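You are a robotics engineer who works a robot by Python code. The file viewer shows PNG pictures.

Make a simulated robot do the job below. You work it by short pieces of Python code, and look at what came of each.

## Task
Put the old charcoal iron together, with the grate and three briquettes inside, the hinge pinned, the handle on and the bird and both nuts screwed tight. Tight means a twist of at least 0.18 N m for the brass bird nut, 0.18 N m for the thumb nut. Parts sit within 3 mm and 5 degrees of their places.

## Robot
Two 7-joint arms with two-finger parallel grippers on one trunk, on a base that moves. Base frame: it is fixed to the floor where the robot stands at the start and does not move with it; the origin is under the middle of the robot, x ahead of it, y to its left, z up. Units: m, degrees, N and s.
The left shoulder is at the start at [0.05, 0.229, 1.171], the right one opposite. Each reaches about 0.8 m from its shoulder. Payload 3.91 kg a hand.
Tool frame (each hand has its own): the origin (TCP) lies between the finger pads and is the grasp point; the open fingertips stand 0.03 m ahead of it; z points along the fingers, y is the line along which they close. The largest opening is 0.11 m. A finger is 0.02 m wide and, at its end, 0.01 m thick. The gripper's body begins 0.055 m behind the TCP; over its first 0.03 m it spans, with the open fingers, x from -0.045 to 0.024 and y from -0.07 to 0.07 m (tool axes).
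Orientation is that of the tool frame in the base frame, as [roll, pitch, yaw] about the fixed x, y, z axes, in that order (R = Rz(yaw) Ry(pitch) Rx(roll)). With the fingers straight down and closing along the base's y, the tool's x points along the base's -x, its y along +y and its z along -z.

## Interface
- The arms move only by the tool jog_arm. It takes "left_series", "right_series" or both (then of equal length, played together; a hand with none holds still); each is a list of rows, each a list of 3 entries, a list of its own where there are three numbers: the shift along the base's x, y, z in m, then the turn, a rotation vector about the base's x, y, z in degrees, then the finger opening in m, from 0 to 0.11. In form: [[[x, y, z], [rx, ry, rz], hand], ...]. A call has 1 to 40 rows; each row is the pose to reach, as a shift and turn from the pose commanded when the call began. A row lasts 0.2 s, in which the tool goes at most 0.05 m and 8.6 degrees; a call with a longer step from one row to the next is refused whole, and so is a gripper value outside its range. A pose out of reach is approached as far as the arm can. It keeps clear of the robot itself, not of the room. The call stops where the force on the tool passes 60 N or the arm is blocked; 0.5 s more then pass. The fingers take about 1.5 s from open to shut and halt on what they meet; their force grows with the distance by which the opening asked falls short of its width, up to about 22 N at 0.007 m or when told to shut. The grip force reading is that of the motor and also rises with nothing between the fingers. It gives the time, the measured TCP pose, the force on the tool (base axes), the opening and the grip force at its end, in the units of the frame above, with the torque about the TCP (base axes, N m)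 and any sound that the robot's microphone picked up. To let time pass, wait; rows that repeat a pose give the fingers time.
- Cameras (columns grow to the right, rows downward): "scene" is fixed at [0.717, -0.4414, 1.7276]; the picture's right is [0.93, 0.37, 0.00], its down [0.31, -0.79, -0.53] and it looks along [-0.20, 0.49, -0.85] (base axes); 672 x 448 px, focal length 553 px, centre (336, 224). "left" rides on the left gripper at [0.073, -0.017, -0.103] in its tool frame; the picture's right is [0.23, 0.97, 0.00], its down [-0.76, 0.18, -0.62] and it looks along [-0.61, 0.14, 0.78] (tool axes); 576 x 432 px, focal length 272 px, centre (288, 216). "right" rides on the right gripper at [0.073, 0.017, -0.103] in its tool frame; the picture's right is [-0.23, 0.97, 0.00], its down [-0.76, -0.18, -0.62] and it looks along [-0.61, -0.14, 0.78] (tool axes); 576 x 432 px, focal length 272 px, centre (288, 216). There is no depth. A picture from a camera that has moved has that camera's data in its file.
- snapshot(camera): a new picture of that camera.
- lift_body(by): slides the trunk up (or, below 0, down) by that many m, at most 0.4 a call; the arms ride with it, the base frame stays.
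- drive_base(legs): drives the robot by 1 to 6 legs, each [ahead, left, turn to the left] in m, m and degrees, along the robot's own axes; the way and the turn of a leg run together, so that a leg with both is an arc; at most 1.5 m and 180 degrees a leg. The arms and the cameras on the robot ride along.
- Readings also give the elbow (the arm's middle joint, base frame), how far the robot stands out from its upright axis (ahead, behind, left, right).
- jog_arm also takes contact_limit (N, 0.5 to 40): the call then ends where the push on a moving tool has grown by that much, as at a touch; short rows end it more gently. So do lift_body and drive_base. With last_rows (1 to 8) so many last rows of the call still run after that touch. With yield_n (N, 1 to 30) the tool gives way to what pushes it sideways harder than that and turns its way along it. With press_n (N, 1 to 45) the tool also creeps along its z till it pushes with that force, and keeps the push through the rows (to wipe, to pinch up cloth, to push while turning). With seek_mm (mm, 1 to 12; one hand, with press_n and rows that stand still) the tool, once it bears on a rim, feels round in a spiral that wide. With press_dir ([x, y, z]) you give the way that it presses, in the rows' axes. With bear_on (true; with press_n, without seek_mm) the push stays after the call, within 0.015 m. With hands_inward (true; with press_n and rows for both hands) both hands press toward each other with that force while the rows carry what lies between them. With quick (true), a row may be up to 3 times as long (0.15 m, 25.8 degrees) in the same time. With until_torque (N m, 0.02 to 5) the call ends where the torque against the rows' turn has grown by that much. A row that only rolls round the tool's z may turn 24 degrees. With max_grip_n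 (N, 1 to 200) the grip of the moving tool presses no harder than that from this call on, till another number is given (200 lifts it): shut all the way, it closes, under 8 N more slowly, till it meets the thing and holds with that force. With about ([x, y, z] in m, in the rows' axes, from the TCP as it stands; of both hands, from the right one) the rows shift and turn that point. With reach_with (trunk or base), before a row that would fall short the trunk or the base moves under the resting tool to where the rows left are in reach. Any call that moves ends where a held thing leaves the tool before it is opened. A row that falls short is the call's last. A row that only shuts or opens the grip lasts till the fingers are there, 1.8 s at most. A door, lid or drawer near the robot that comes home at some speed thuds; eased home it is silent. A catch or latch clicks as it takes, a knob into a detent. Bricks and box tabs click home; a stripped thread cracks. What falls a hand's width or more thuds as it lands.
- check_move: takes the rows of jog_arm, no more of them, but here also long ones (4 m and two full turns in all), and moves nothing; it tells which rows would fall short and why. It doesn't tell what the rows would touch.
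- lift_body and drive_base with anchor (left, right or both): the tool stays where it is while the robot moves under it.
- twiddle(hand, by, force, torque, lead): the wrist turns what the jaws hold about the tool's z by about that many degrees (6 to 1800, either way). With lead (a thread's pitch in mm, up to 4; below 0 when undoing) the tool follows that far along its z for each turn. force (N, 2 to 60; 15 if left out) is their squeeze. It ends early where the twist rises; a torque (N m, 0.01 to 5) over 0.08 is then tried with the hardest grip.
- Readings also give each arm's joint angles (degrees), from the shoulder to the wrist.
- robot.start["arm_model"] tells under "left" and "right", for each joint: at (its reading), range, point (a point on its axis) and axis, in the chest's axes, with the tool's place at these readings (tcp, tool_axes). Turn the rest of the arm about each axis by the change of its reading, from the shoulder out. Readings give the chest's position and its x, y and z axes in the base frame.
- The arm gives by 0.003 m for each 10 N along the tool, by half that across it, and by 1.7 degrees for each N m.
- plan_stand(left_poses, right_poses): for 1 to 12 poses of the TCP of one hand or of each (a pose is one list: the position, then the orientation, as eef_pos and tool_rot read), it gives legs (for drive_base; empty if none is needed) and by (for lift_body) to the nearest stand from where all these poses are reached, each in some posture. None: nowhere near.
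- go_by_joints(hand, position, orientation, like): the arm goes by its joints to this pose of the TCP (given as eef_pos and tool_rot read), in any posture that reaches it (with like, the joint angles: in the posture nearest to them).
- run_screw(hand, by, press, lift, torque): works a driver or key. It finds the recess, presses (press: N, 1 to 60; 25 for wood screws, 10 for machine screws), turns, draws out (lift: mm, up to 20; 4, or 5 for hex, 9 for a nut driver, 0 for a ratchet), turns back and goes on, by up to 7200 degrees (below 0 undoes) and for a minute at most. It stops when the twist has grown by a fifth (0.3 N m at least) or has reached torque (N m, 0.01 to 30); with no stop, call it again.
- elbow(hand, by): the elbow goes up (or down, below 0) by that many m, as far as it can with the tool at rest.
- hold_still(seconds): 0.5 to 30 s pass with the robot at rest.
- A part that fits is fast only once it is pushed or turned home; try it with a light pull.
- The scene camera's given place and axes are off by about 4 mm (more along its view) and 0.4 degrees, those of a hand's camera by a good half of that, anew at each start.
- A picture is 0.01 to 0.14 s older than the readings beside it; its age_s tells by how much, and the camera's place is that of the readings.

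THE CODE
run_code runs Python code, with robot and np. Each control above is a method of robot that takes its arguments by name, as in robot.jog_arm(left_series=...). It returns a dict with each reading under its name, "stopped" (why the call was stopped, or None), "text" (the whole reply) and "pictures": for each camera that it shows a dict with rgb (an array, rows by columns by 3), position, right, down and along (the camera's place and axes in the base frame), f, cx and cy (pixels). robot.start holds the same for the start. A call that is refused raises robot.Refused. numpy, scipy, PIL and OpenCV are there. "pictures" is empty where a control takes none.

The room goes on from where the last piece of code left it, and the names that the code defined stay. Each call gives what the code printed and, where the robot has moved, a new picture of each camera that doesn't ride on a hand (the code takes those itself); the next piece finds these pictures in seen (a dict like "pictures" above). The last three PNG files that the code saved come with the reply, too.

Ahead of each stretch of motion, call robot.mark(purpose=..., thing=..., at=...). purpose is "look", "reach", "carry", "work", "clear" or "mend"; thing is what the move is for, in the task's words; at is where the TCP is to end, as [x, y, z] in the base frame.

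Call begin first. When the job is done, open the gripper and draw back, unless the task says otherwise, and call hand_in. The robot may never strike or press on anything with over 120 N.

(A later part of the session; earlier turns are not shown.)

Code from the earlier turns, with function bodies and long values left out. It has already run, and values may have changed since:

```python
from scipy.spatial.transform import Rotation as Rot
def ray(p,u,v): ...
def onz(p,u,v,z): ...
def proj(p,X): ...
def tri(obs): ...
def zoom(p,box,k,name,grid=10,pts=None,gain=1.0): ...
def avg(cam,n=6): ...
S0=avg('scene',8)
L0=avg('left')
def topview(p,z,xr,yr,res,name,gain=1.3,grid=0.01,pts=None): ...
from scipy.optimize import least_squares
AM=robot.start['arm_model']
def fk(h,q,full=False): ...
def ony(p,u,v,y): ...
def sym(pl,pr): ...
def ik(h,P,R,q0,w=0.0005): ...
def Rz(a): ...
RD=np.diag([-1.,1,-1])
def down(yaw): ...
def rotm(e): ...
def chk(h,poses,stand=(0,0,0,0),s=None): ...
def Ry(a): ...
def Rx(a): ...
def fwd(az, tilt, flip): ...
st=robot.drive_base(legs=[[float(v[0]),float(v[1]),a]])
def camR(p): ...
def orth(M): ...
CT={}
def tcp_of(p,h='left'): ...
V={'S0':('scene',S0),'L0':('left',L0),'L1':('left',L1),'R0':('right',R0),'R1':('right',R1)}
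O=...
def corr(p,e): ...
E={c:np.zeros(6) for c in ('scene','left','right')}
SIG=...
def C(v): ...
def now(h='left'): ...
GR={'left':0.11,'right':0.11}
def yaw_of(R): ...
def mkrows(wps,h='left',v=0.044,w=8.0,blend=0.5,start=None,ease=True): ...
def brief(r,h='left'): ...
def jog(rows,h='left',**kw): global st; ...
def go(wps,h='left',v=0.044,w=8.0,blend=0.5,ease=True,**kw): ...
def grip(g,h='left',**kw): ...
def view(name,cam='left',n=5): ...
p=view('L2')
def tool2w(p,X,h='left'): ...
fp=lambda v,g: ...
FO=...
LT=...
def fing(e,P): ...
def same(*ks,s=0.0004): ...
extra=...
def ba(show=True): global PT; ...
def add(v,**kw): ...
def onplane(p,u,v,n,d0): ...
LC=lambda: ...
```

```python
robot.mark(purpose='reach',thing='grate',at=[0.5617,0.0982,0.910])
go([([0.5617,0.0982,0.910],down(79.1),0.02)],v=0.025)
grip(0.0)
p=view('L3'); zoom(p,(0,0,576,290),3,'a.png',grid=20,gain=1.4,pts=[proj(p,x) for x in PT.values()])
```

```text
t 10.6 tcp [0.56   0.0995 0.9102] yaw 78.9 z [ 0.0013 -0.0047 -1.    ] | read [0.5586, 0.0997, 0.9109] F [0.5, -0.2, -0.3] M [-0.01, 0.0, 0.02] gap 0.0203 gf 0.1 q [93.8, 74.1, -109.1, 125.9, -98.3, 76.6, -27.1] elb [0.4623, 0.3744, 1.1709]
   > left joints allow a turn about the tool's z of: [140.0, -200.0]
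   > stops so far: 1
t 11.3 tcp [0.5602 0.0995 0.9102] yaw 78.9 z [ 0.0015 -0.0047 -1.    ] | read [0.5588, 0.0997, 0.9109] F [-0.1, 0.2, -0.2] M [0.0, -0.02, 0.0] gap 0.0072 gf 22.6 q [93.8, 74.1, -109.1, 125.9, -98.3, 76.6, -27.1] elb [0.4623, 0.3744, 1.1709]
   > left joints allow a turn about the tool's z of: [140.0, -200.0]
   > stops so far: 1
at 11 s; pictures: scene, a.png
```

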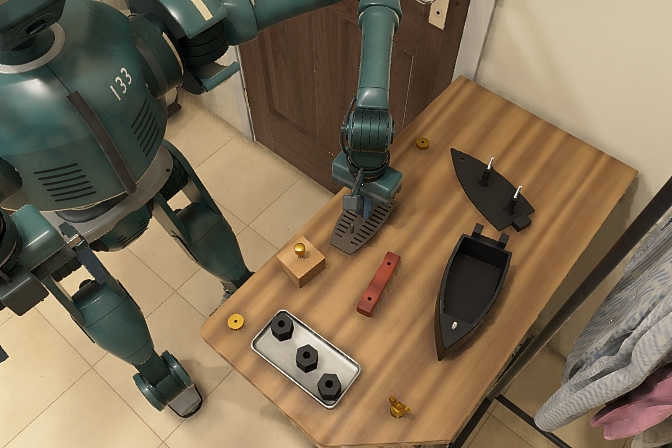

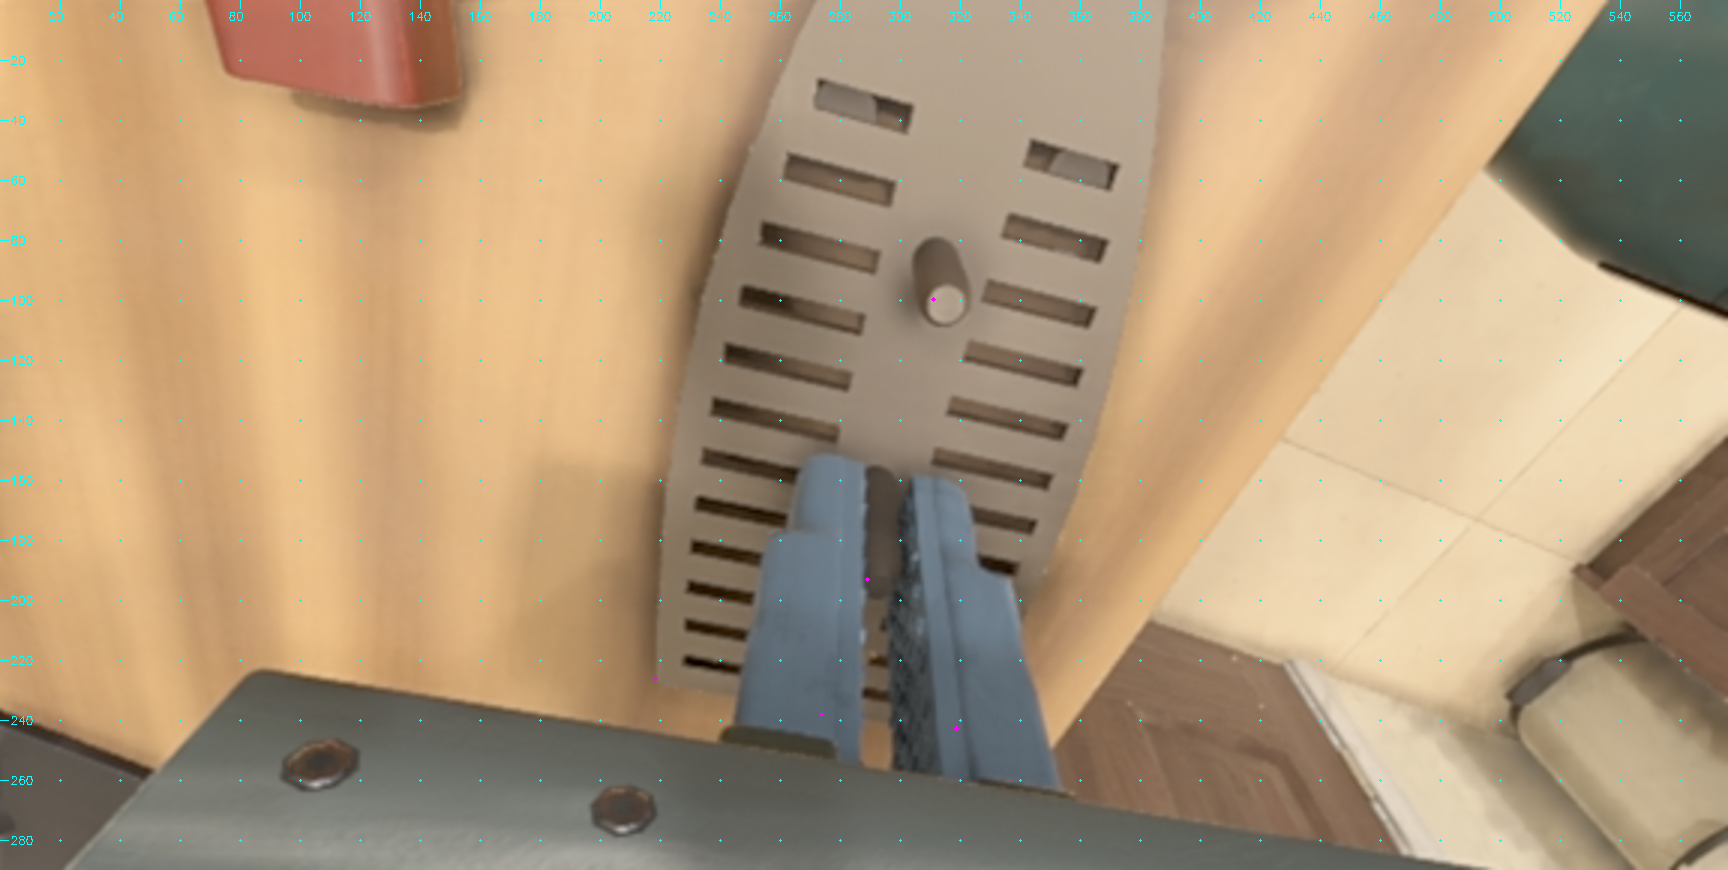

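```python
LOG=[]
robot.mark(purpose='carry',thing='grate',at=[0.776,0.020,0.92])
go([([0.562,0.097,0.965],down(79.1),0),([0.675,0.02,1.012],down(85.3),0)],v=0.035)
p=view('L4'); zoom(p,(0,0,576,290),3,'a.png',grid=20,gain=1.6,pts=[proj(p,x) for x in PT.values()])
topview(p,0.926,(0.71,0.85),(-0.13,0.14),0.0002,'b.png',gain=1.8)
for v,q in [('L1',[111.72, 43.5, -87.9, 99.15, -71.33, 103.99, -121.64]),('L2',[99.4, 75.2, -101.6, 126.8, -89.5, 86.6, -28.3]),('L3',[93.8, 74.1, -109.1, 125.9, -98.3, 76.6, -27.1]),('L4',st['left_joint angles'])]:
    P,R_=fk('left',q);P=Rz(-21.29)@P+[0.1277,-0.0554,1.171];R_=Rz(-21.29)@R_
    Pc,Rc=tcp_of(V[v][1]); print(v,Pc-P,Rot.from_matrix(Rc@R_.T).as_rotvec(degrees=True))
print(st['chest position'],st['chest axes'])
```

```text
t 13.1 tcp [0.6759 0.017  1.0135] yaw 85.3 z [-0.0029  0.0023 -1.    ] | read [0.6761, 0.0178, 1.0129] F [0.1, 0.5, -2.4] M [0.0, 0.0, -0.01] gap 0.0072 gf 21.8 q [102.5, 51.6, -101.2, 96.0, -82.3, 88.0, -29.9] elb [0.5319, 0.2796, 1.212]
   > left joints allow a turn about the tool's z of: [140.0, -200.0]
   > stops so far: 1
L1 [ 0.0002 -0.0011 -0.0009] [-0.0607 -0.018  -0.1303]
L2 [ 0.0003 -0.0002  0.    ] [ 0.1637 -0.0028 -0.0144]
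L3 [ 0.0002 -0.0002 -0.0003] [ 0.0505 -0.0515 -0.1614]
L4 [-0.0001 -0.0012 -0.0002] [ 0.0738 -0.0372 -0.0007]
[0.1279, -0.0554, 1.1708] [[0.9318, -0.3631, -0.0002], [0.3631, 0.9318, -0.0001], [0.0002, 0.0, 1.0]]
at 13 s; pictures: scene, a.png, b.png
```

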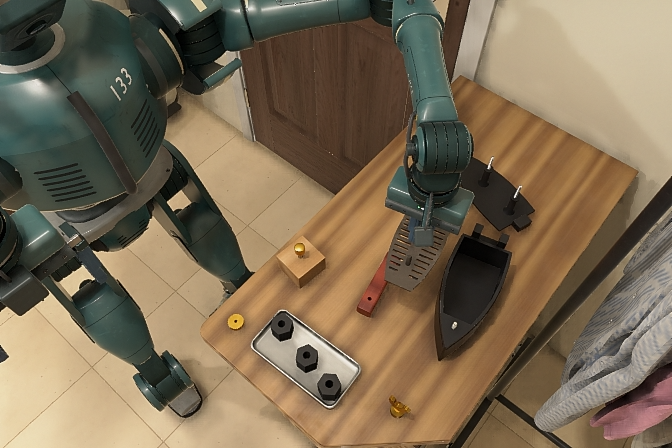

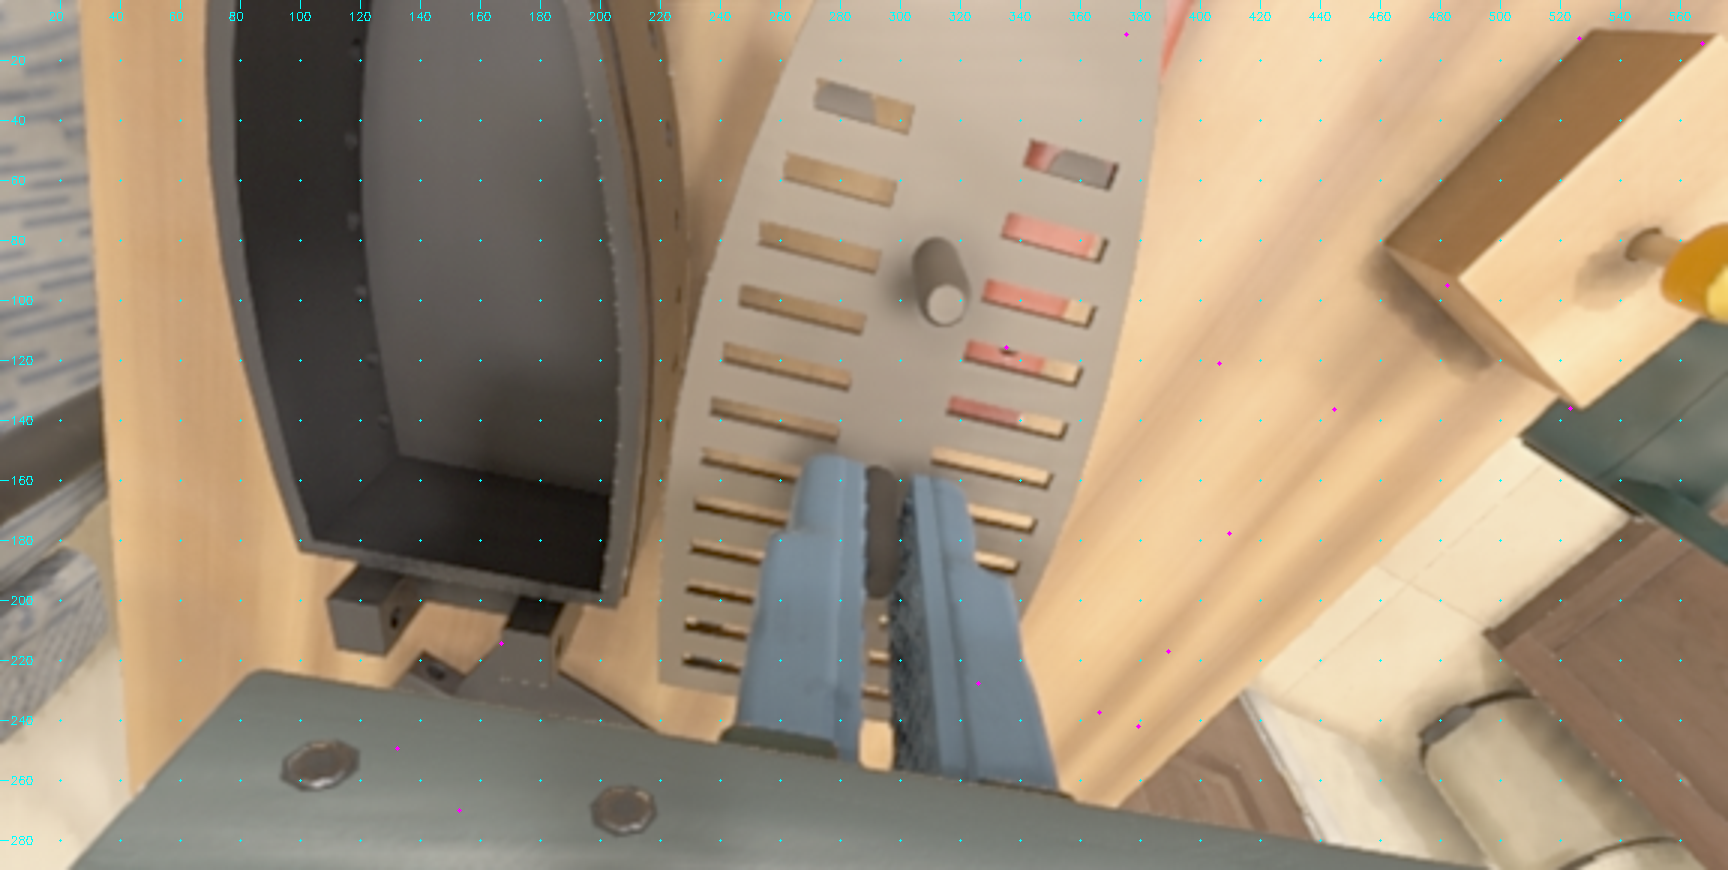

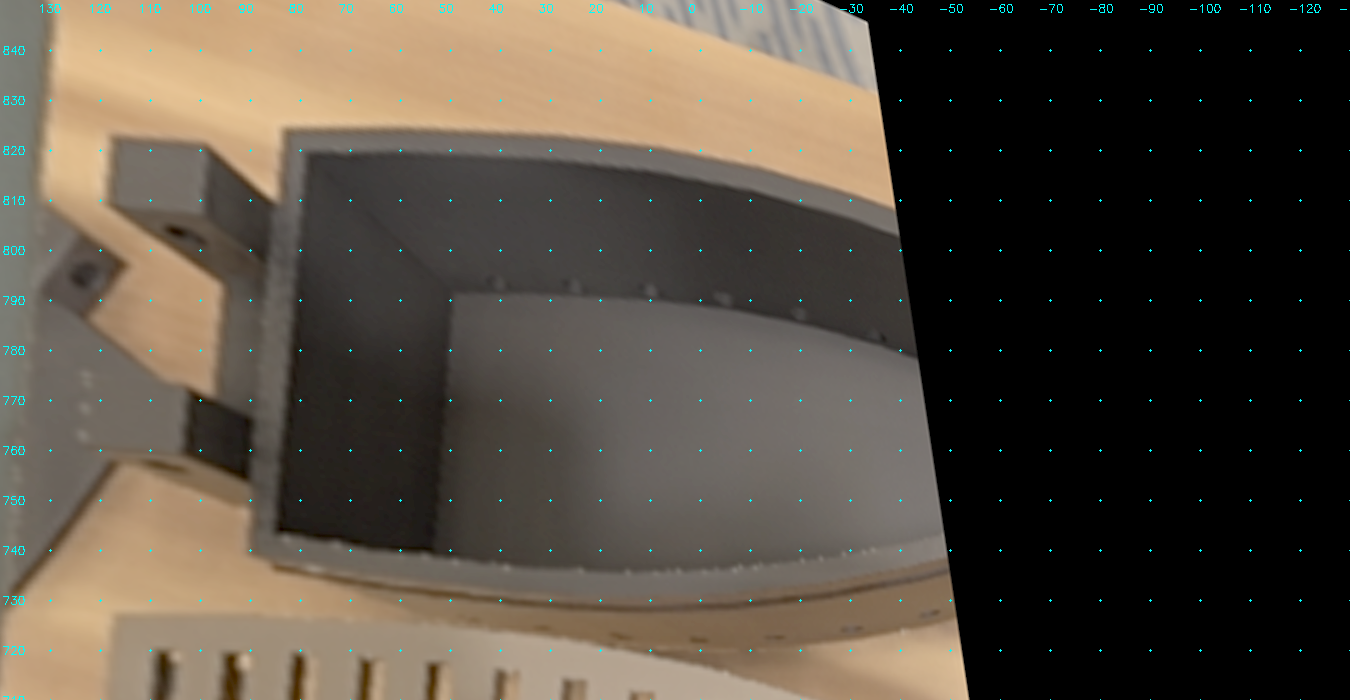

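```python
CH=np.array([0.1278,-0.0554,1.171]);HD=-21.29
def fkw(h,q,ch=None,hd=None):
    P,R_=fk(h,q);Z=Rz(HD if hd is None else hd); return Z@P+(CH if ch is None else ch),orth(Z@R_)
def setpose(p,h,P,R_):
    q=dict(p);q['raw']=p.get('raw',(p['position'],camR(p)));q['position']=P+R_@CT[h][0];q['right'],q['down'],q['along']=(R_@CT[h][1]).T;return q
for v,q,ch,hd in [('L0',AM['left']['at'],np.array([0,0,1.171]),0),('R0',AM['right']['at'],np.array([0,0,1.171]),0),('L1',AM['left']['at'],None,None),('R1',AM['right']['at'],None,None),('L2',[99.4, 75.2, -101.6, 126.8, -89.5, 86.6, -28.3],None,None),('L3',[93.8, 74.1, -109.1, 125.9, -98.3, 76.6, -27.1],None,None),('L4',st['left_joint angles'],None,None)]:
    h,p=V[v];V[v]=(h,setpose(p,h,*fkw(h,q,ch,hd)))
def chest():
    c=np.array(st['chest position']); return CH if np.linalg.norm(c-CH)<0.0018 else c
def now(h='left'): return fkw(h,st[h+'_joint angles'],chest())
def view(name,cam='left',n=5):
    p=avg(cam,n)
    if cam!='scene':
        print('cam-fk',tcp_of(p,cam)[0]-now(cam)[0]); p=setpose(p,cam,*now(cam))
    V[name]=(cam,p); return C(name)
def C(v):
    c=corr(V[v][1],E[V[v][0]])
    return corr(c,E['v'+v]) if 'v'+v in E else c
def ba(show=True):
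    global PT
    names=[k for k in O if len(O[k])>1]
    used=sorted({v for k in names for v in O[k]})
    for v in used:
        if V[v][0]!='scene' and 'v'+v not in E: E['v'+v]=np.zeros(6);SIG['v'+v]=np.r_[[0.0003]*3,[0.0009]*3]
    X0=[tri([(C(v),*uv) for v,uv in O[k].items()])[0] for k in names]
    cs=list(E);N=6*len(cs)
    ob={v:([i for i,k in enumerate(names) if v in O[k]],np.array([O[k][v] for k in names if v in O[k]])) for v in used}
    def f(x):
        e={c:x[6*i:6*i+6] for i,c in enumerate(cs)}
        r=[e[c]/SIG[c] for c in cs];X=x[N:].reshape(-1,3)
        for v in used:
            c=corr(V[v][1],e[V[v][0]])
            if 'v'+v in e: c=corr(c,e['v'+v])
            r.append(((proj(c,X[ob[v][0]])-ob[v][1])/0.3).ravel())
        P=dict(zip(names,X))
        for g in extra: r.append(np.atleast_1d(g(e,P)))
        return np.concatenate(r)
    s=least_squares(f,np.r_[np.concatenate([E[c] for c in cs]),np.concatenate(X0)],loss='soft_l1',f_scale=1.5,x_scale=0.001,max_nfev=25)
    cov=np.sqrt(np.diag(np.linalg.inv(s.jac.T@s.jac)))
    for i,c in enumerate(cs):
        E[c]=s.x[6*i:6*i+6]
        if c[0]!='v' or show is True: print(c,E[c],'+-',cov[6*i:6*i+6])
    PT={k:s.x[N+3*i:N+3+3*i] for i,k in enumerate(names)}
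    for i,k in enumerate(names):
        res={v:(proj(C(v),PT[k])-uv).round(1).tolist() for v,uv in O[k].items()}
        if show is True or (show and any(k.startswith(z) for z in show)): print(k,PT[k],res)
p=C('L4')
zoom(p,(90,140,230,240),10,'a.png',gain=2)
zoom(p,(450,0,576,145),8,'b.png',gain=1)
zoom(S0,(452,215,522,275),16,'c.png',gain=2,grid=5)
```

```text
at 13 s; pictures: a.png, b.png, c.png
```

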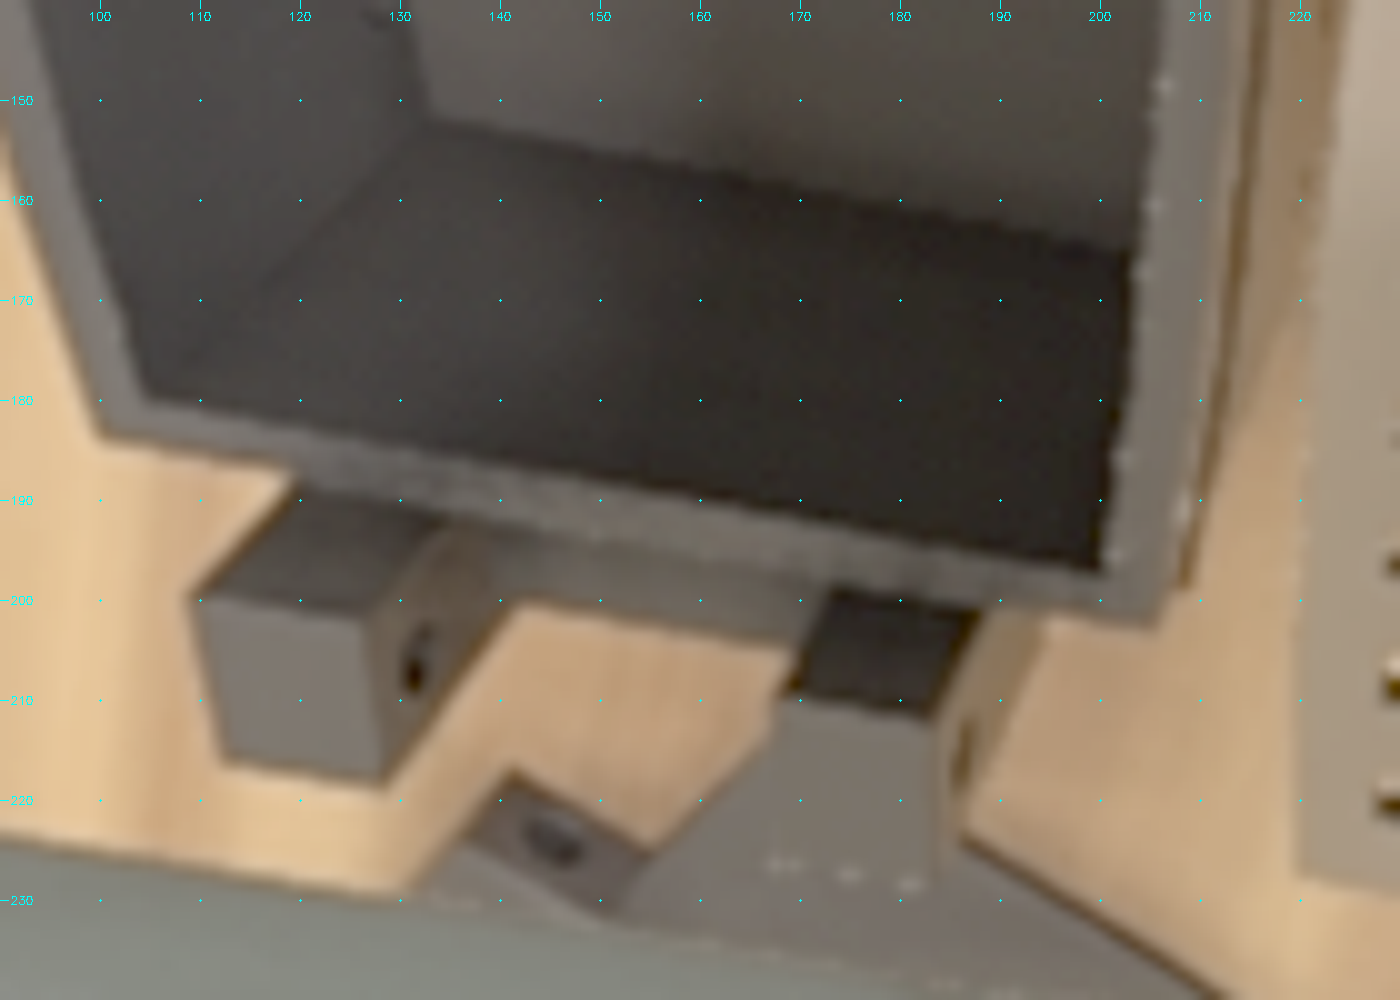

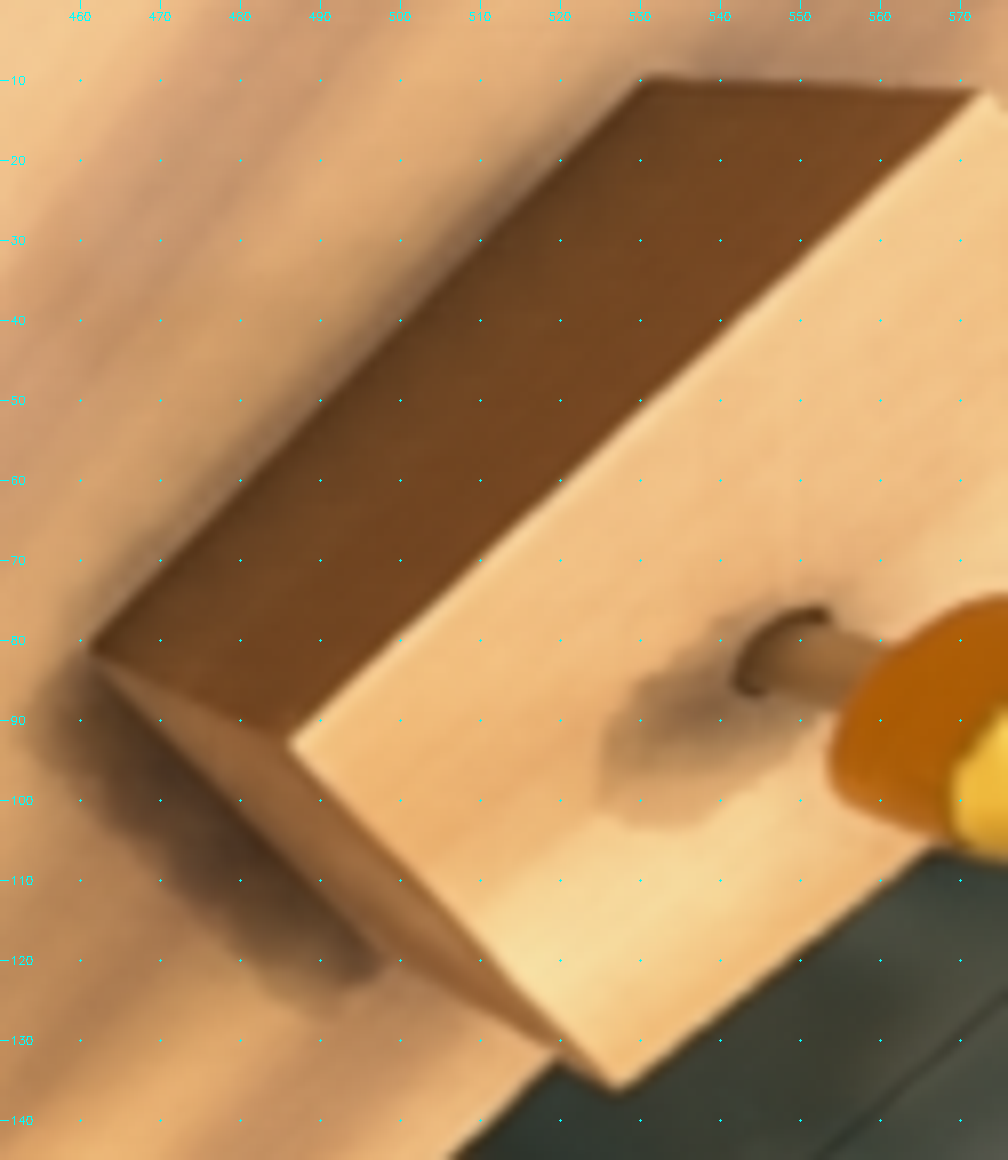

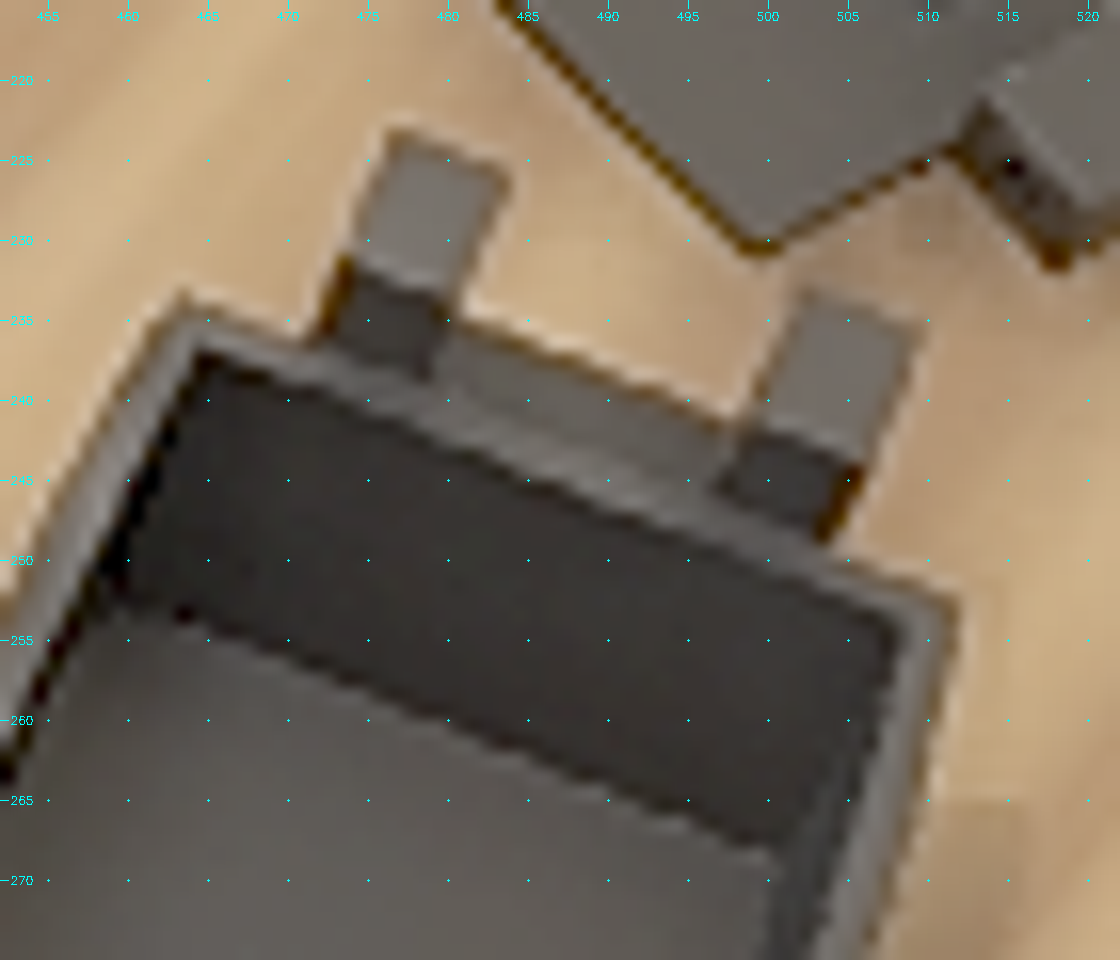

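```python
add('L4',irr=(104.6,179.8),irl=(200.1,197.2),orr=(99.8,183.7),orl=(205.7,203.1),floor_rr=(133,151.7),lugF_fo=(108.8,199.3),lugF_fi=(126.1,202.3),lugF_ri=(128.3,218.7),lugF_ro=(112.3,216.2),lugN_fi=(168,209.3),lugN_fo=(183.6,212),
  blk4b=(530.3,9.5),blk4=(573,11.2),blk3=(485.7,93),blk2=(527.3,136.8),blk3b=(460.8,81),pinhole=(548.2,81.5),knh=(145.3,224))
add('S0',irl=(464.3,236.6),irr=(508.7,253.8),orl=(463.2,233.2),orr=(512,252.3),floor_rr=(500.5,268.4),lugF_fo=(505.9,244),lugF_fi=(498.9,241.2),lugF_ri=(502.3,232.8),lugF_ro=(509.5,235.5),lugN_fi=(480.2,233.5),lugN_fo=(473.4,230.9),blk3b=(325.4,268),knh=(515.4,225.4))
add('R1',pinhole=(556.2,27));add('L0',pinhole=(92.8,80.3));add('L2',knh=(6.3,195.3))
extra+= [same('irl','irr','orl','orr','ifl','ifr','nose'),same('lugF_fo','lugF_fi','lugF_ri','lugF_ro','lugN_fi','lugN_fo'),same('blk3b','blk4b','noseb',s=0.0007)]
ba()
# grate in the tool frame
def tooltop(v,zt,xr,yr,res,name,gain=1.3,pts=None,grid=0.01):
    # pseudo world: tool at origin, yaw 0 (X=-tool x, Y=tool y, Z=-tool z)
    h=V[v][0]; c=corr(setpose(V[v][1],h,np.zeros(3),RD),E[h]); return topview(c,-zt,xr,yr,res,name,gain,grid,pts)
def toolcam(v):
    h=V[v][0]; return corr(setpose(V[v][1],h,np.zeros(3),RD),E[h])
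zt=tcp_of(V['L3'][1])[0][2]-PT['g_rr'][2];print(zt)
tooltop('L4',zt,(-0.085,0.075),(-0.05,0.05),0.000125,'a.png',gain=1)
topview(C('L4'),PT['irl'][2],(0.72,0.835),(-0.06,0.13),0.000125,'b.png',gain=1.8)
```

```text
scene [ 0.003  -0.0022  0.0029 -0.0008  0.001   0.0068] +- [0.0023 0.0019 0.0018 0.0019 0.0023 0.0014]
left [-0.0013 -0.0001  0.0003 -0.0009 -0.0029 -0.001 ] +- [0.0002 0.0005 0.0008 0.0016 0.0011 0.0011]
right [-0.0019 -0.0002  0.0017 -0.0046 -0.0028  0.0002] +- [0.001  0.0012 0.0012 0.0023 0.0019 0.0015]
fing [-0.0005  0.0007 -0.0001 -0.     -0.      0.    ] +- [0.0001 0.0002 0.0007 1.     1.     1.    ]
vL0 [-0.0001  0.0002 -0.0002 -0.0005 -0.0003 -0.    ] +- [0.0003 0.0003 0.0003 0.0008 0.0008 0.0008]
vL1 [ 0.     -0.     -0.      0.0002 -0.0003  0.0005] +- [0.0003 0.0003 0.0003 0.0008 0.0008 0.0008]
vL2 [-0.0001 -0.0001  0.      0.0002 -0.0002  0.0001] +- [0.0002 0.0003 0.0003 0.0008 0.0008 0.0008]
vL4 [ 0.     -0.      0.0002  0.0001  0.0006 -0.0007] +- [0.0003 0.0003 0.0003 0.0008 0.0009 0.0009]
vR0 [-0.0001  0.     -0.     -0.     -0.0002  0.0003] +- [0.0003 0.0003 0.0003 0.0008 0.0008 0.0008]
vR1 [ 0.0001 -0.      0.     -0.0002  0.     -0.0003] +- [0.0003 0.0003 0.0003 0.0008 0.0008 0.0008]
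nutR [ 0.4359 -0.174   0.8726] {'S0': [-0.1, 0.2], 'R0': [-0.0, -0.0], 'R1': [0.2, -0.0]}
nutL [0.6122 0.3057 0.8727] {'S0': [0.0, 0.1], 'L0': [0.0, -0.0]}
b1 [ 0.5137 -0.159   0.8972] {'S0': [-0.2, 0.0], 'R0': [-0.1, -0.1], 'R1': [0.2, 0.2]}
b2 [ 0.571  -0.1915  0.8974] {'S0': [0.1, 0.1], 'R0': [0.1, 0.0], 'R1': [-0.1, -0.0], 'L1': [0.0, -0.1]}
b3 [ 0.6198 -0.2197  0.8973] {'S0': [-0.0, -0.0], 'R0': [0.0, -0.0], 'L1': [0.0, 0.1]}
h1 [ 0.6277 -0.0597  0.8818] {'S0': [-0.1, -0.1], 'R0': [-0.1, -0.1], 'L0': [0.0, -0.0], 'L1': [0.1, 0.0], 'R1': [-0.0, 0.2]}
h2 [0.6369 0.0146 0.8818] {'S0': [-0.1, -0.0], 'R0': [0.0, -0.1], 'L1': [-0.0, 0.1]}
lidtip [0.6678 0.3196 0.863 ] {'S0': [-0.4, 0.5], 'L0': [0.2, 0.3], 'R0': [0.3, 0.0], 'L1': [-0.1, 0.0]}
lidhole [0.6958 0.2983 0.8639] {'S0': [0.1, -0.0], 'L0': [-0.0, 0.0], 'R0': [-0.2, 0.0], 'L1': [0.1, -0.1]}
lid_c1 [0.8015 0.1629 0.8624] {'S0': [-0.0, -0.1], 'L1': [0.1, 0.1], 'L2': [0.0, -0.1]}
lid_c2 [0.8539 0.2304 0.8624] {'S0': [-0.1, 0.3], 'L1': [-0.1, 0.2], 'L2': [0.1, 0.2]}
g_rl [0.5372 0.1653 0.8683] {'S0': [0.2, -0.1], 'L0': [0.2, -0.1], 'R0': [0.1, 0.1], 'L2': [0.0, -0.3]}
g_rr [0.6101 0.1518 0.8679] {'S0': [-0.0, -0.2], 'L0': [-0.1, 0.4], 'L1': [-0.0, -0.1]}
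g_fl [0.5252 0.0221 0.868 ] {'S0': [0.2, -0.2], 'L0': [-0.1, -0.1]}
g_fr [0.5676 0.0139 0.8683] {'S0': [0.5, 0.3], 'L1': [0.0, -0.2]}
peg_mid [0.5619 0.0979 0.9048] {'S0': [-0.1, 0.1], 'L0': [-0.1, -0.1], 'L1': [0.1, 0.0], 'L2': [-0.1, 0.0]}
peg_rear [0.5696 0.138  0.8933] {'S0': [-0.3, 0.5], 'L0': [-0.1, 0.1], 'L1': [0.2, -0.0], 'L2': [-0.1, 0.1]}
peg_front [0.5542 0.0576 0.8935] {'S0': [-0.2, 0.8], 'L1': [0.1, 0.2], 'L2': [0.1, 0.1]}
blk1 [ 0.4554 -0.0505  0.8982] {'S0': [0.5, -0.4], 'L0': [-0.8, 0.1], 'R0': [0.2, -0.2]}
blk2 [0.4801 0.0032 0.8994] {'S0': [-0.3, -0.4], 'L0': [0.4, 0.1], 'L4': [-0.0, -0.5]}
blk3 [ 0.5339 -0.0227  0.899 ] {'S0': [0.0, -0.5], 'L0': [0.0, 0.1], 'R0': [-0.5, 0.2], 'R1': [-0.2, -0.1], 'L4': [0.0, 0.1]}
blk4 [ 0.5083 -0.0763  0.8992] {'S0': [0.2, -0.0], 'L0': [0.2, -0.1], 'R0': [-0.2, 0.2], 'R1': [0.1, -0.3], 'L4': [-0.0, -0.1]}
blk4b [ 0.5085 -0.0761  0.8607] {'S0': [0.1, 0.1], 'R1': [-0.1, 0.0], 'L4': [0.0, 0.1]}
nose [ 0.7648 -0.1123  0.9248] {'L1': [-0.2, 0.2], 'R1': [0.1, -0.2]}
noseb [ 0.7656 -0.1116  0.8603] {'S0': [0.0, -0.5], 'L1': [0.0, 0.2], 'R1': [-0.5, 0.1]}
ifl [ 0.7478 -0.059   0.9251] {'S0': [0.5, -0.0], 'L1': [-0.3, -0.0], 'R1': [-0.0, -0.9]}
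ifr [ 0.7912 -0.063   0.9248] {'S0': [0.0, -0.1], 'L1': [-0.1, 0.1]}
studtop [ 0.7682 -0.0781  0.9398] {'S0': [-0.1, 0.6], 'L1': [0.2, -0.7], 'R1': [0.3, 0.8]}
post1 [0.749  0.2573 0.9078] {'S0': [0.0, -0.4], 'L1': [-0.2, -0.0]}
post2 [0.808  0.2112 0.9078] {'S0': [-0.0, -0.5], 'L1': [0.4, 0.0], 'L2': [-0.1, -0.8]}
pst1 [0.7487 0.257  0.943 ] {'S0': [0.0, -0.1], 'L1': [-0.0, -0.0]}
pst2 [0.8085 0.2119 0.942 ] {'S0': [0.1, -0.5], 'L1': [-0.3, -0.1]}
irr [0.8197 0.0806 0.9249] {'L4': [-0.0, 0.0], 'S0': [-0.1, 0.0]}
irl [0.7435 0.0864 0.925 ] {'L4': [0.1, -0.0], 'S0': [0.2, 0.0]}
orr [0.8245 0.085  0.925 ] {'L4': [0.0, 0.1], 'S0': [0.1, 0.2]}
orl [0.7393 0.0922 0.9248] {'L4': [-0.1, 0.0], 'S0': [-0.3, -0.1]}
floor_rr [0.8191 0.0799 0.8739] {'L4': [0.0, -0.0], 'S0': [0.0, -0.0]}
lugF_fo [0.8102 0.0874 0.9407] {'L4': [0.1, -0.1], 'S0': [0.4, -0.1]}
lugF_fi [0.7977 0.0886 0.9404] {'L4': [-0.0, -0.1], 'S0': [-0.1, -0.2]}
lugF_ri [0.7996 0.106  0.9404] {'L4': [-0.0, 0.1], 'S0': [-0.0, 0.1]}
lugF_ro [0.812  0.1051 0.9405] {'L4': [0.1, 0.0], 'S0': [0.1, 0.1]}
lugN_fi [0.7656 0.0911 0.9404] {'L4': [-0.0, 0.1], 'S0': [-0.1, 0.2]}
lugN_fo [0.7535 0.0921 0.9403] {'L4': [-0.1, 0.1], 'S0': [-0.4, 0.1]}
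blk3b [ 0.5334 -0.0228  0.8604] {'L4': [-0.0, -0.1], 'S0': [-0.0, -0.2]}
pinhole [ 0.4942 -0.0368  0.9001] {'L4': [-0.1, 0.2], 'R1': [-0.1, 0.1], 'L0': [-0.1, -0.1]}
knh [0.8268 0.1786 0.8672] {'L4': [0.3, -0.1], 'S0': [0.1, 1.3], 'L2': [-0.1, 0.3]}
0.04264319290518426
at 13 s; pictures: a.png, b.png
```

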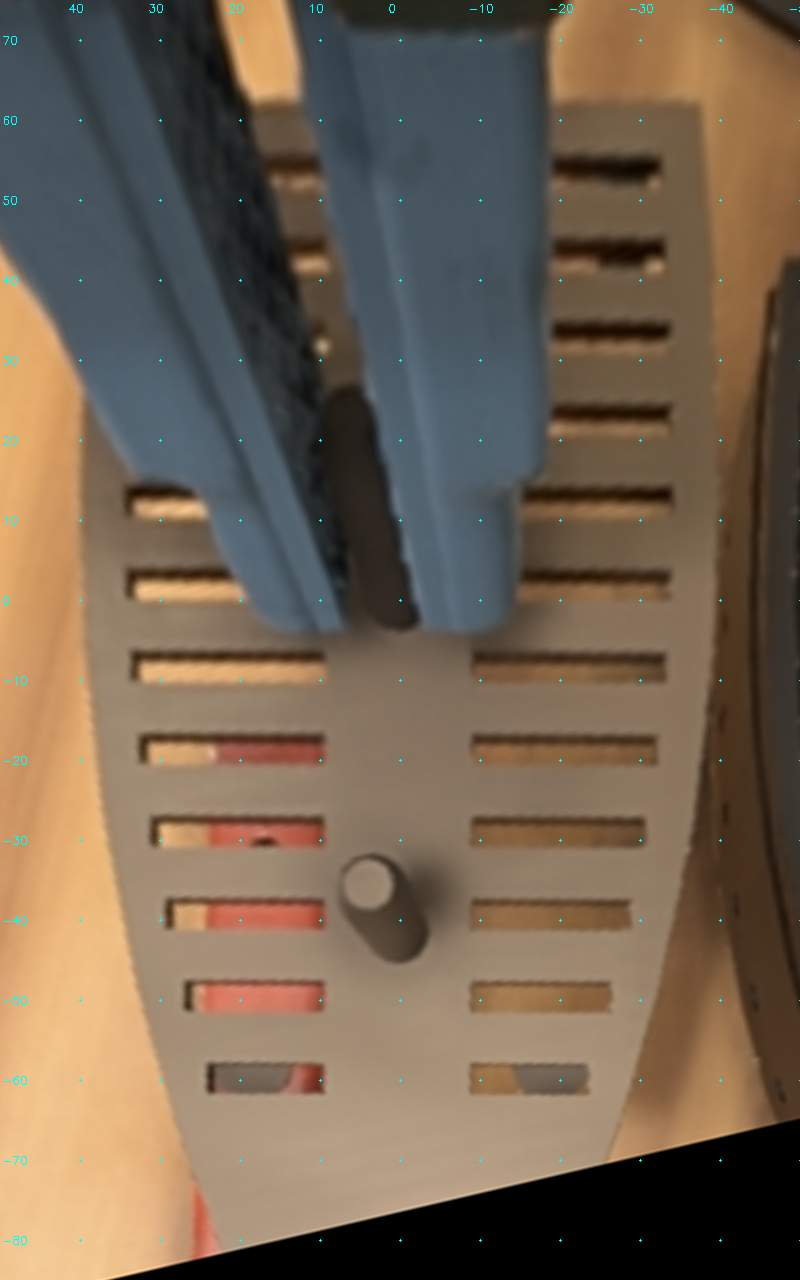

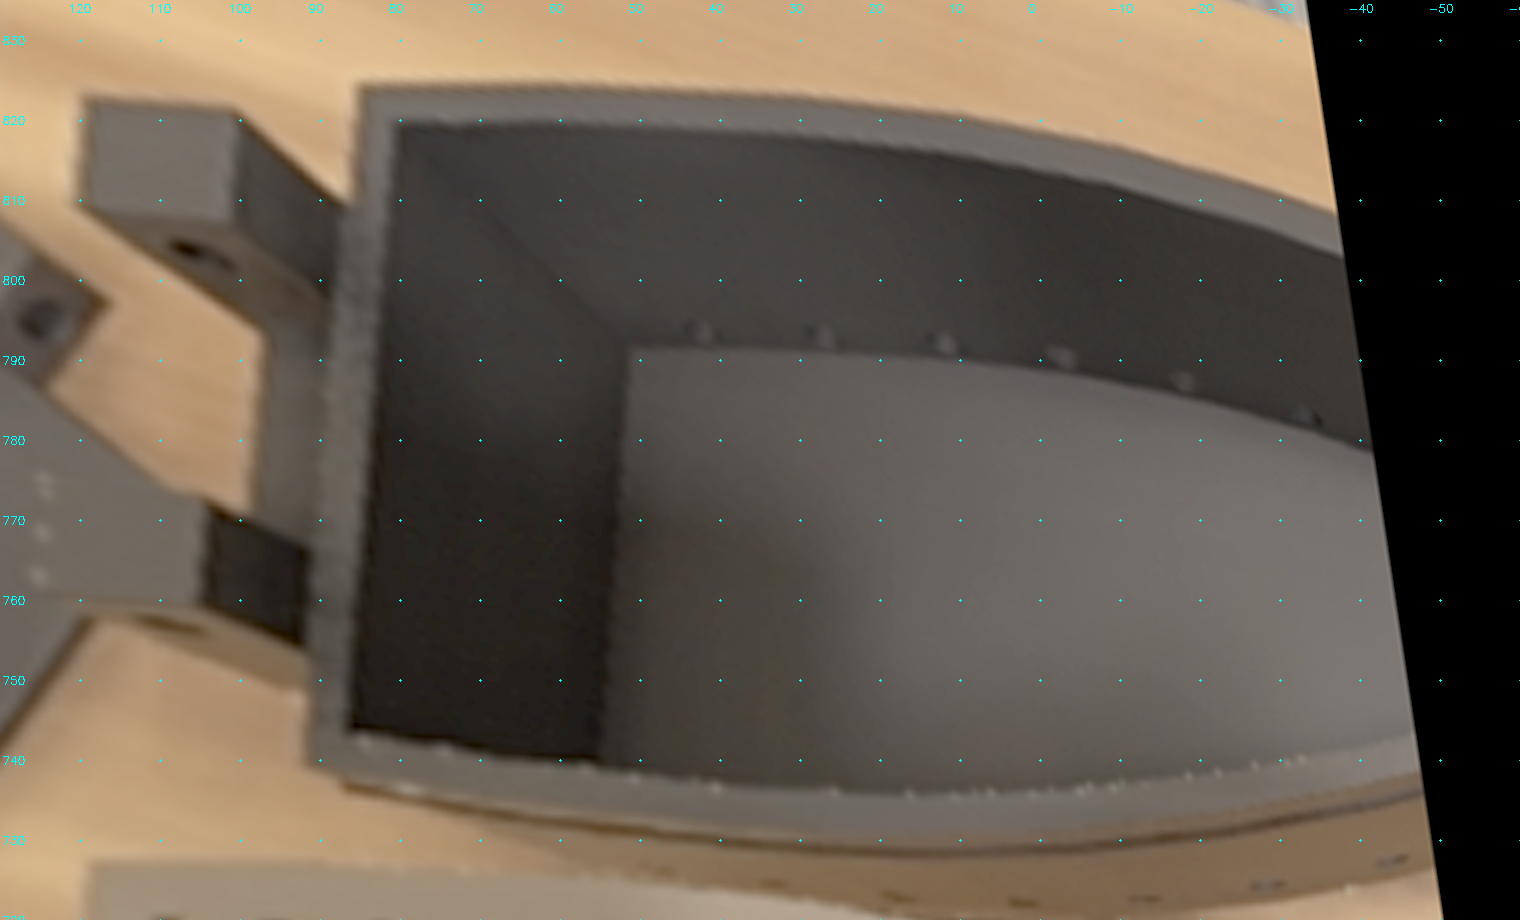

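```python
CMD={'left':[np.array([0.6753,0.0197,1.0125]),down(85.3)]}
def jog(rows,h='left',**kw):
    global st
    st=robot.jog_arm(**{h+'_series':rows},**kw); GR[h]=rows[-1][2]
    if st['stopped'] or any(k in kw for k in ('press_n','yield_n','about')) or h not in CMD: CMD[h]=list(now(h))
    else:
        CMD[h]=[CMD[h][0]+rows[-1][0],Rot.from_rotvec(rows[-1][1],degrees=True).as_matrix()@CMD[h][1]]
        P,R_=now(h);print('track err mm',((P-CMD[h][0])*1000).round(1),Rot.from_matrix(R_@CMD[h][1].T).as_rotvec(degrees=True).round(2))
    brief(st,h); return st
def go(wps,h='left',v=0.044,w=8.0,blend=0.5,ease=True,ref='cmd',**kw):
    rows=mkrows(wps,h,v,w,blend,ease=ease,start=CMD[h] if ref=='cmd' and h in CMD else None)
    c=robot.check_move(**{h+'_series':rows})['text']
    if 'every row' not in c: raise RuntimeError(c)
    return jog(rows,h,**kw)
go([([0.765,0.020,0.995],down(85.4),0),([0.7764,0.0204,0.979],None,0)],v=0.03)
p=view('L5'); zoom(p,(0,0,576,290),3,'a.png',grid=20,gain=1.6,pts=[proj(p,x) for x in PT.values()])
topview(p,0.925,(0.72,0.835),(-0.06,0.13),0.000125,'b.png',gain=1.8,pts=[PT['orr'],PT['orl']])
```

```text
track err mm [0.9 0.2 2.2] [ 0.21 -0.04  0.38]
t 14.5 tcp [0.7773 0.0206 0.9812] yaw 85.8 z [ 0.0007  0.0036 -1.    ] | read [0.7776, 0.0201, 0.9812] F [0.9, -0.4, -1.7] M [-0.01, -0.03, 0.0] gap 0.0072 gf 22.1 q [95.8, 40.3, -100.7, 66.0, -83.3, 85.6, -47.9] elb [0.5569, 0.2241, 1.1924]
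   > left joints allow a turn about the tool's z of: [120.0, -220.0]
   > stops so far: 1
cam-fk [ 0.001   0.0006 -0.0012]
at 15 s; pictures: scene, a.png, b.png
```

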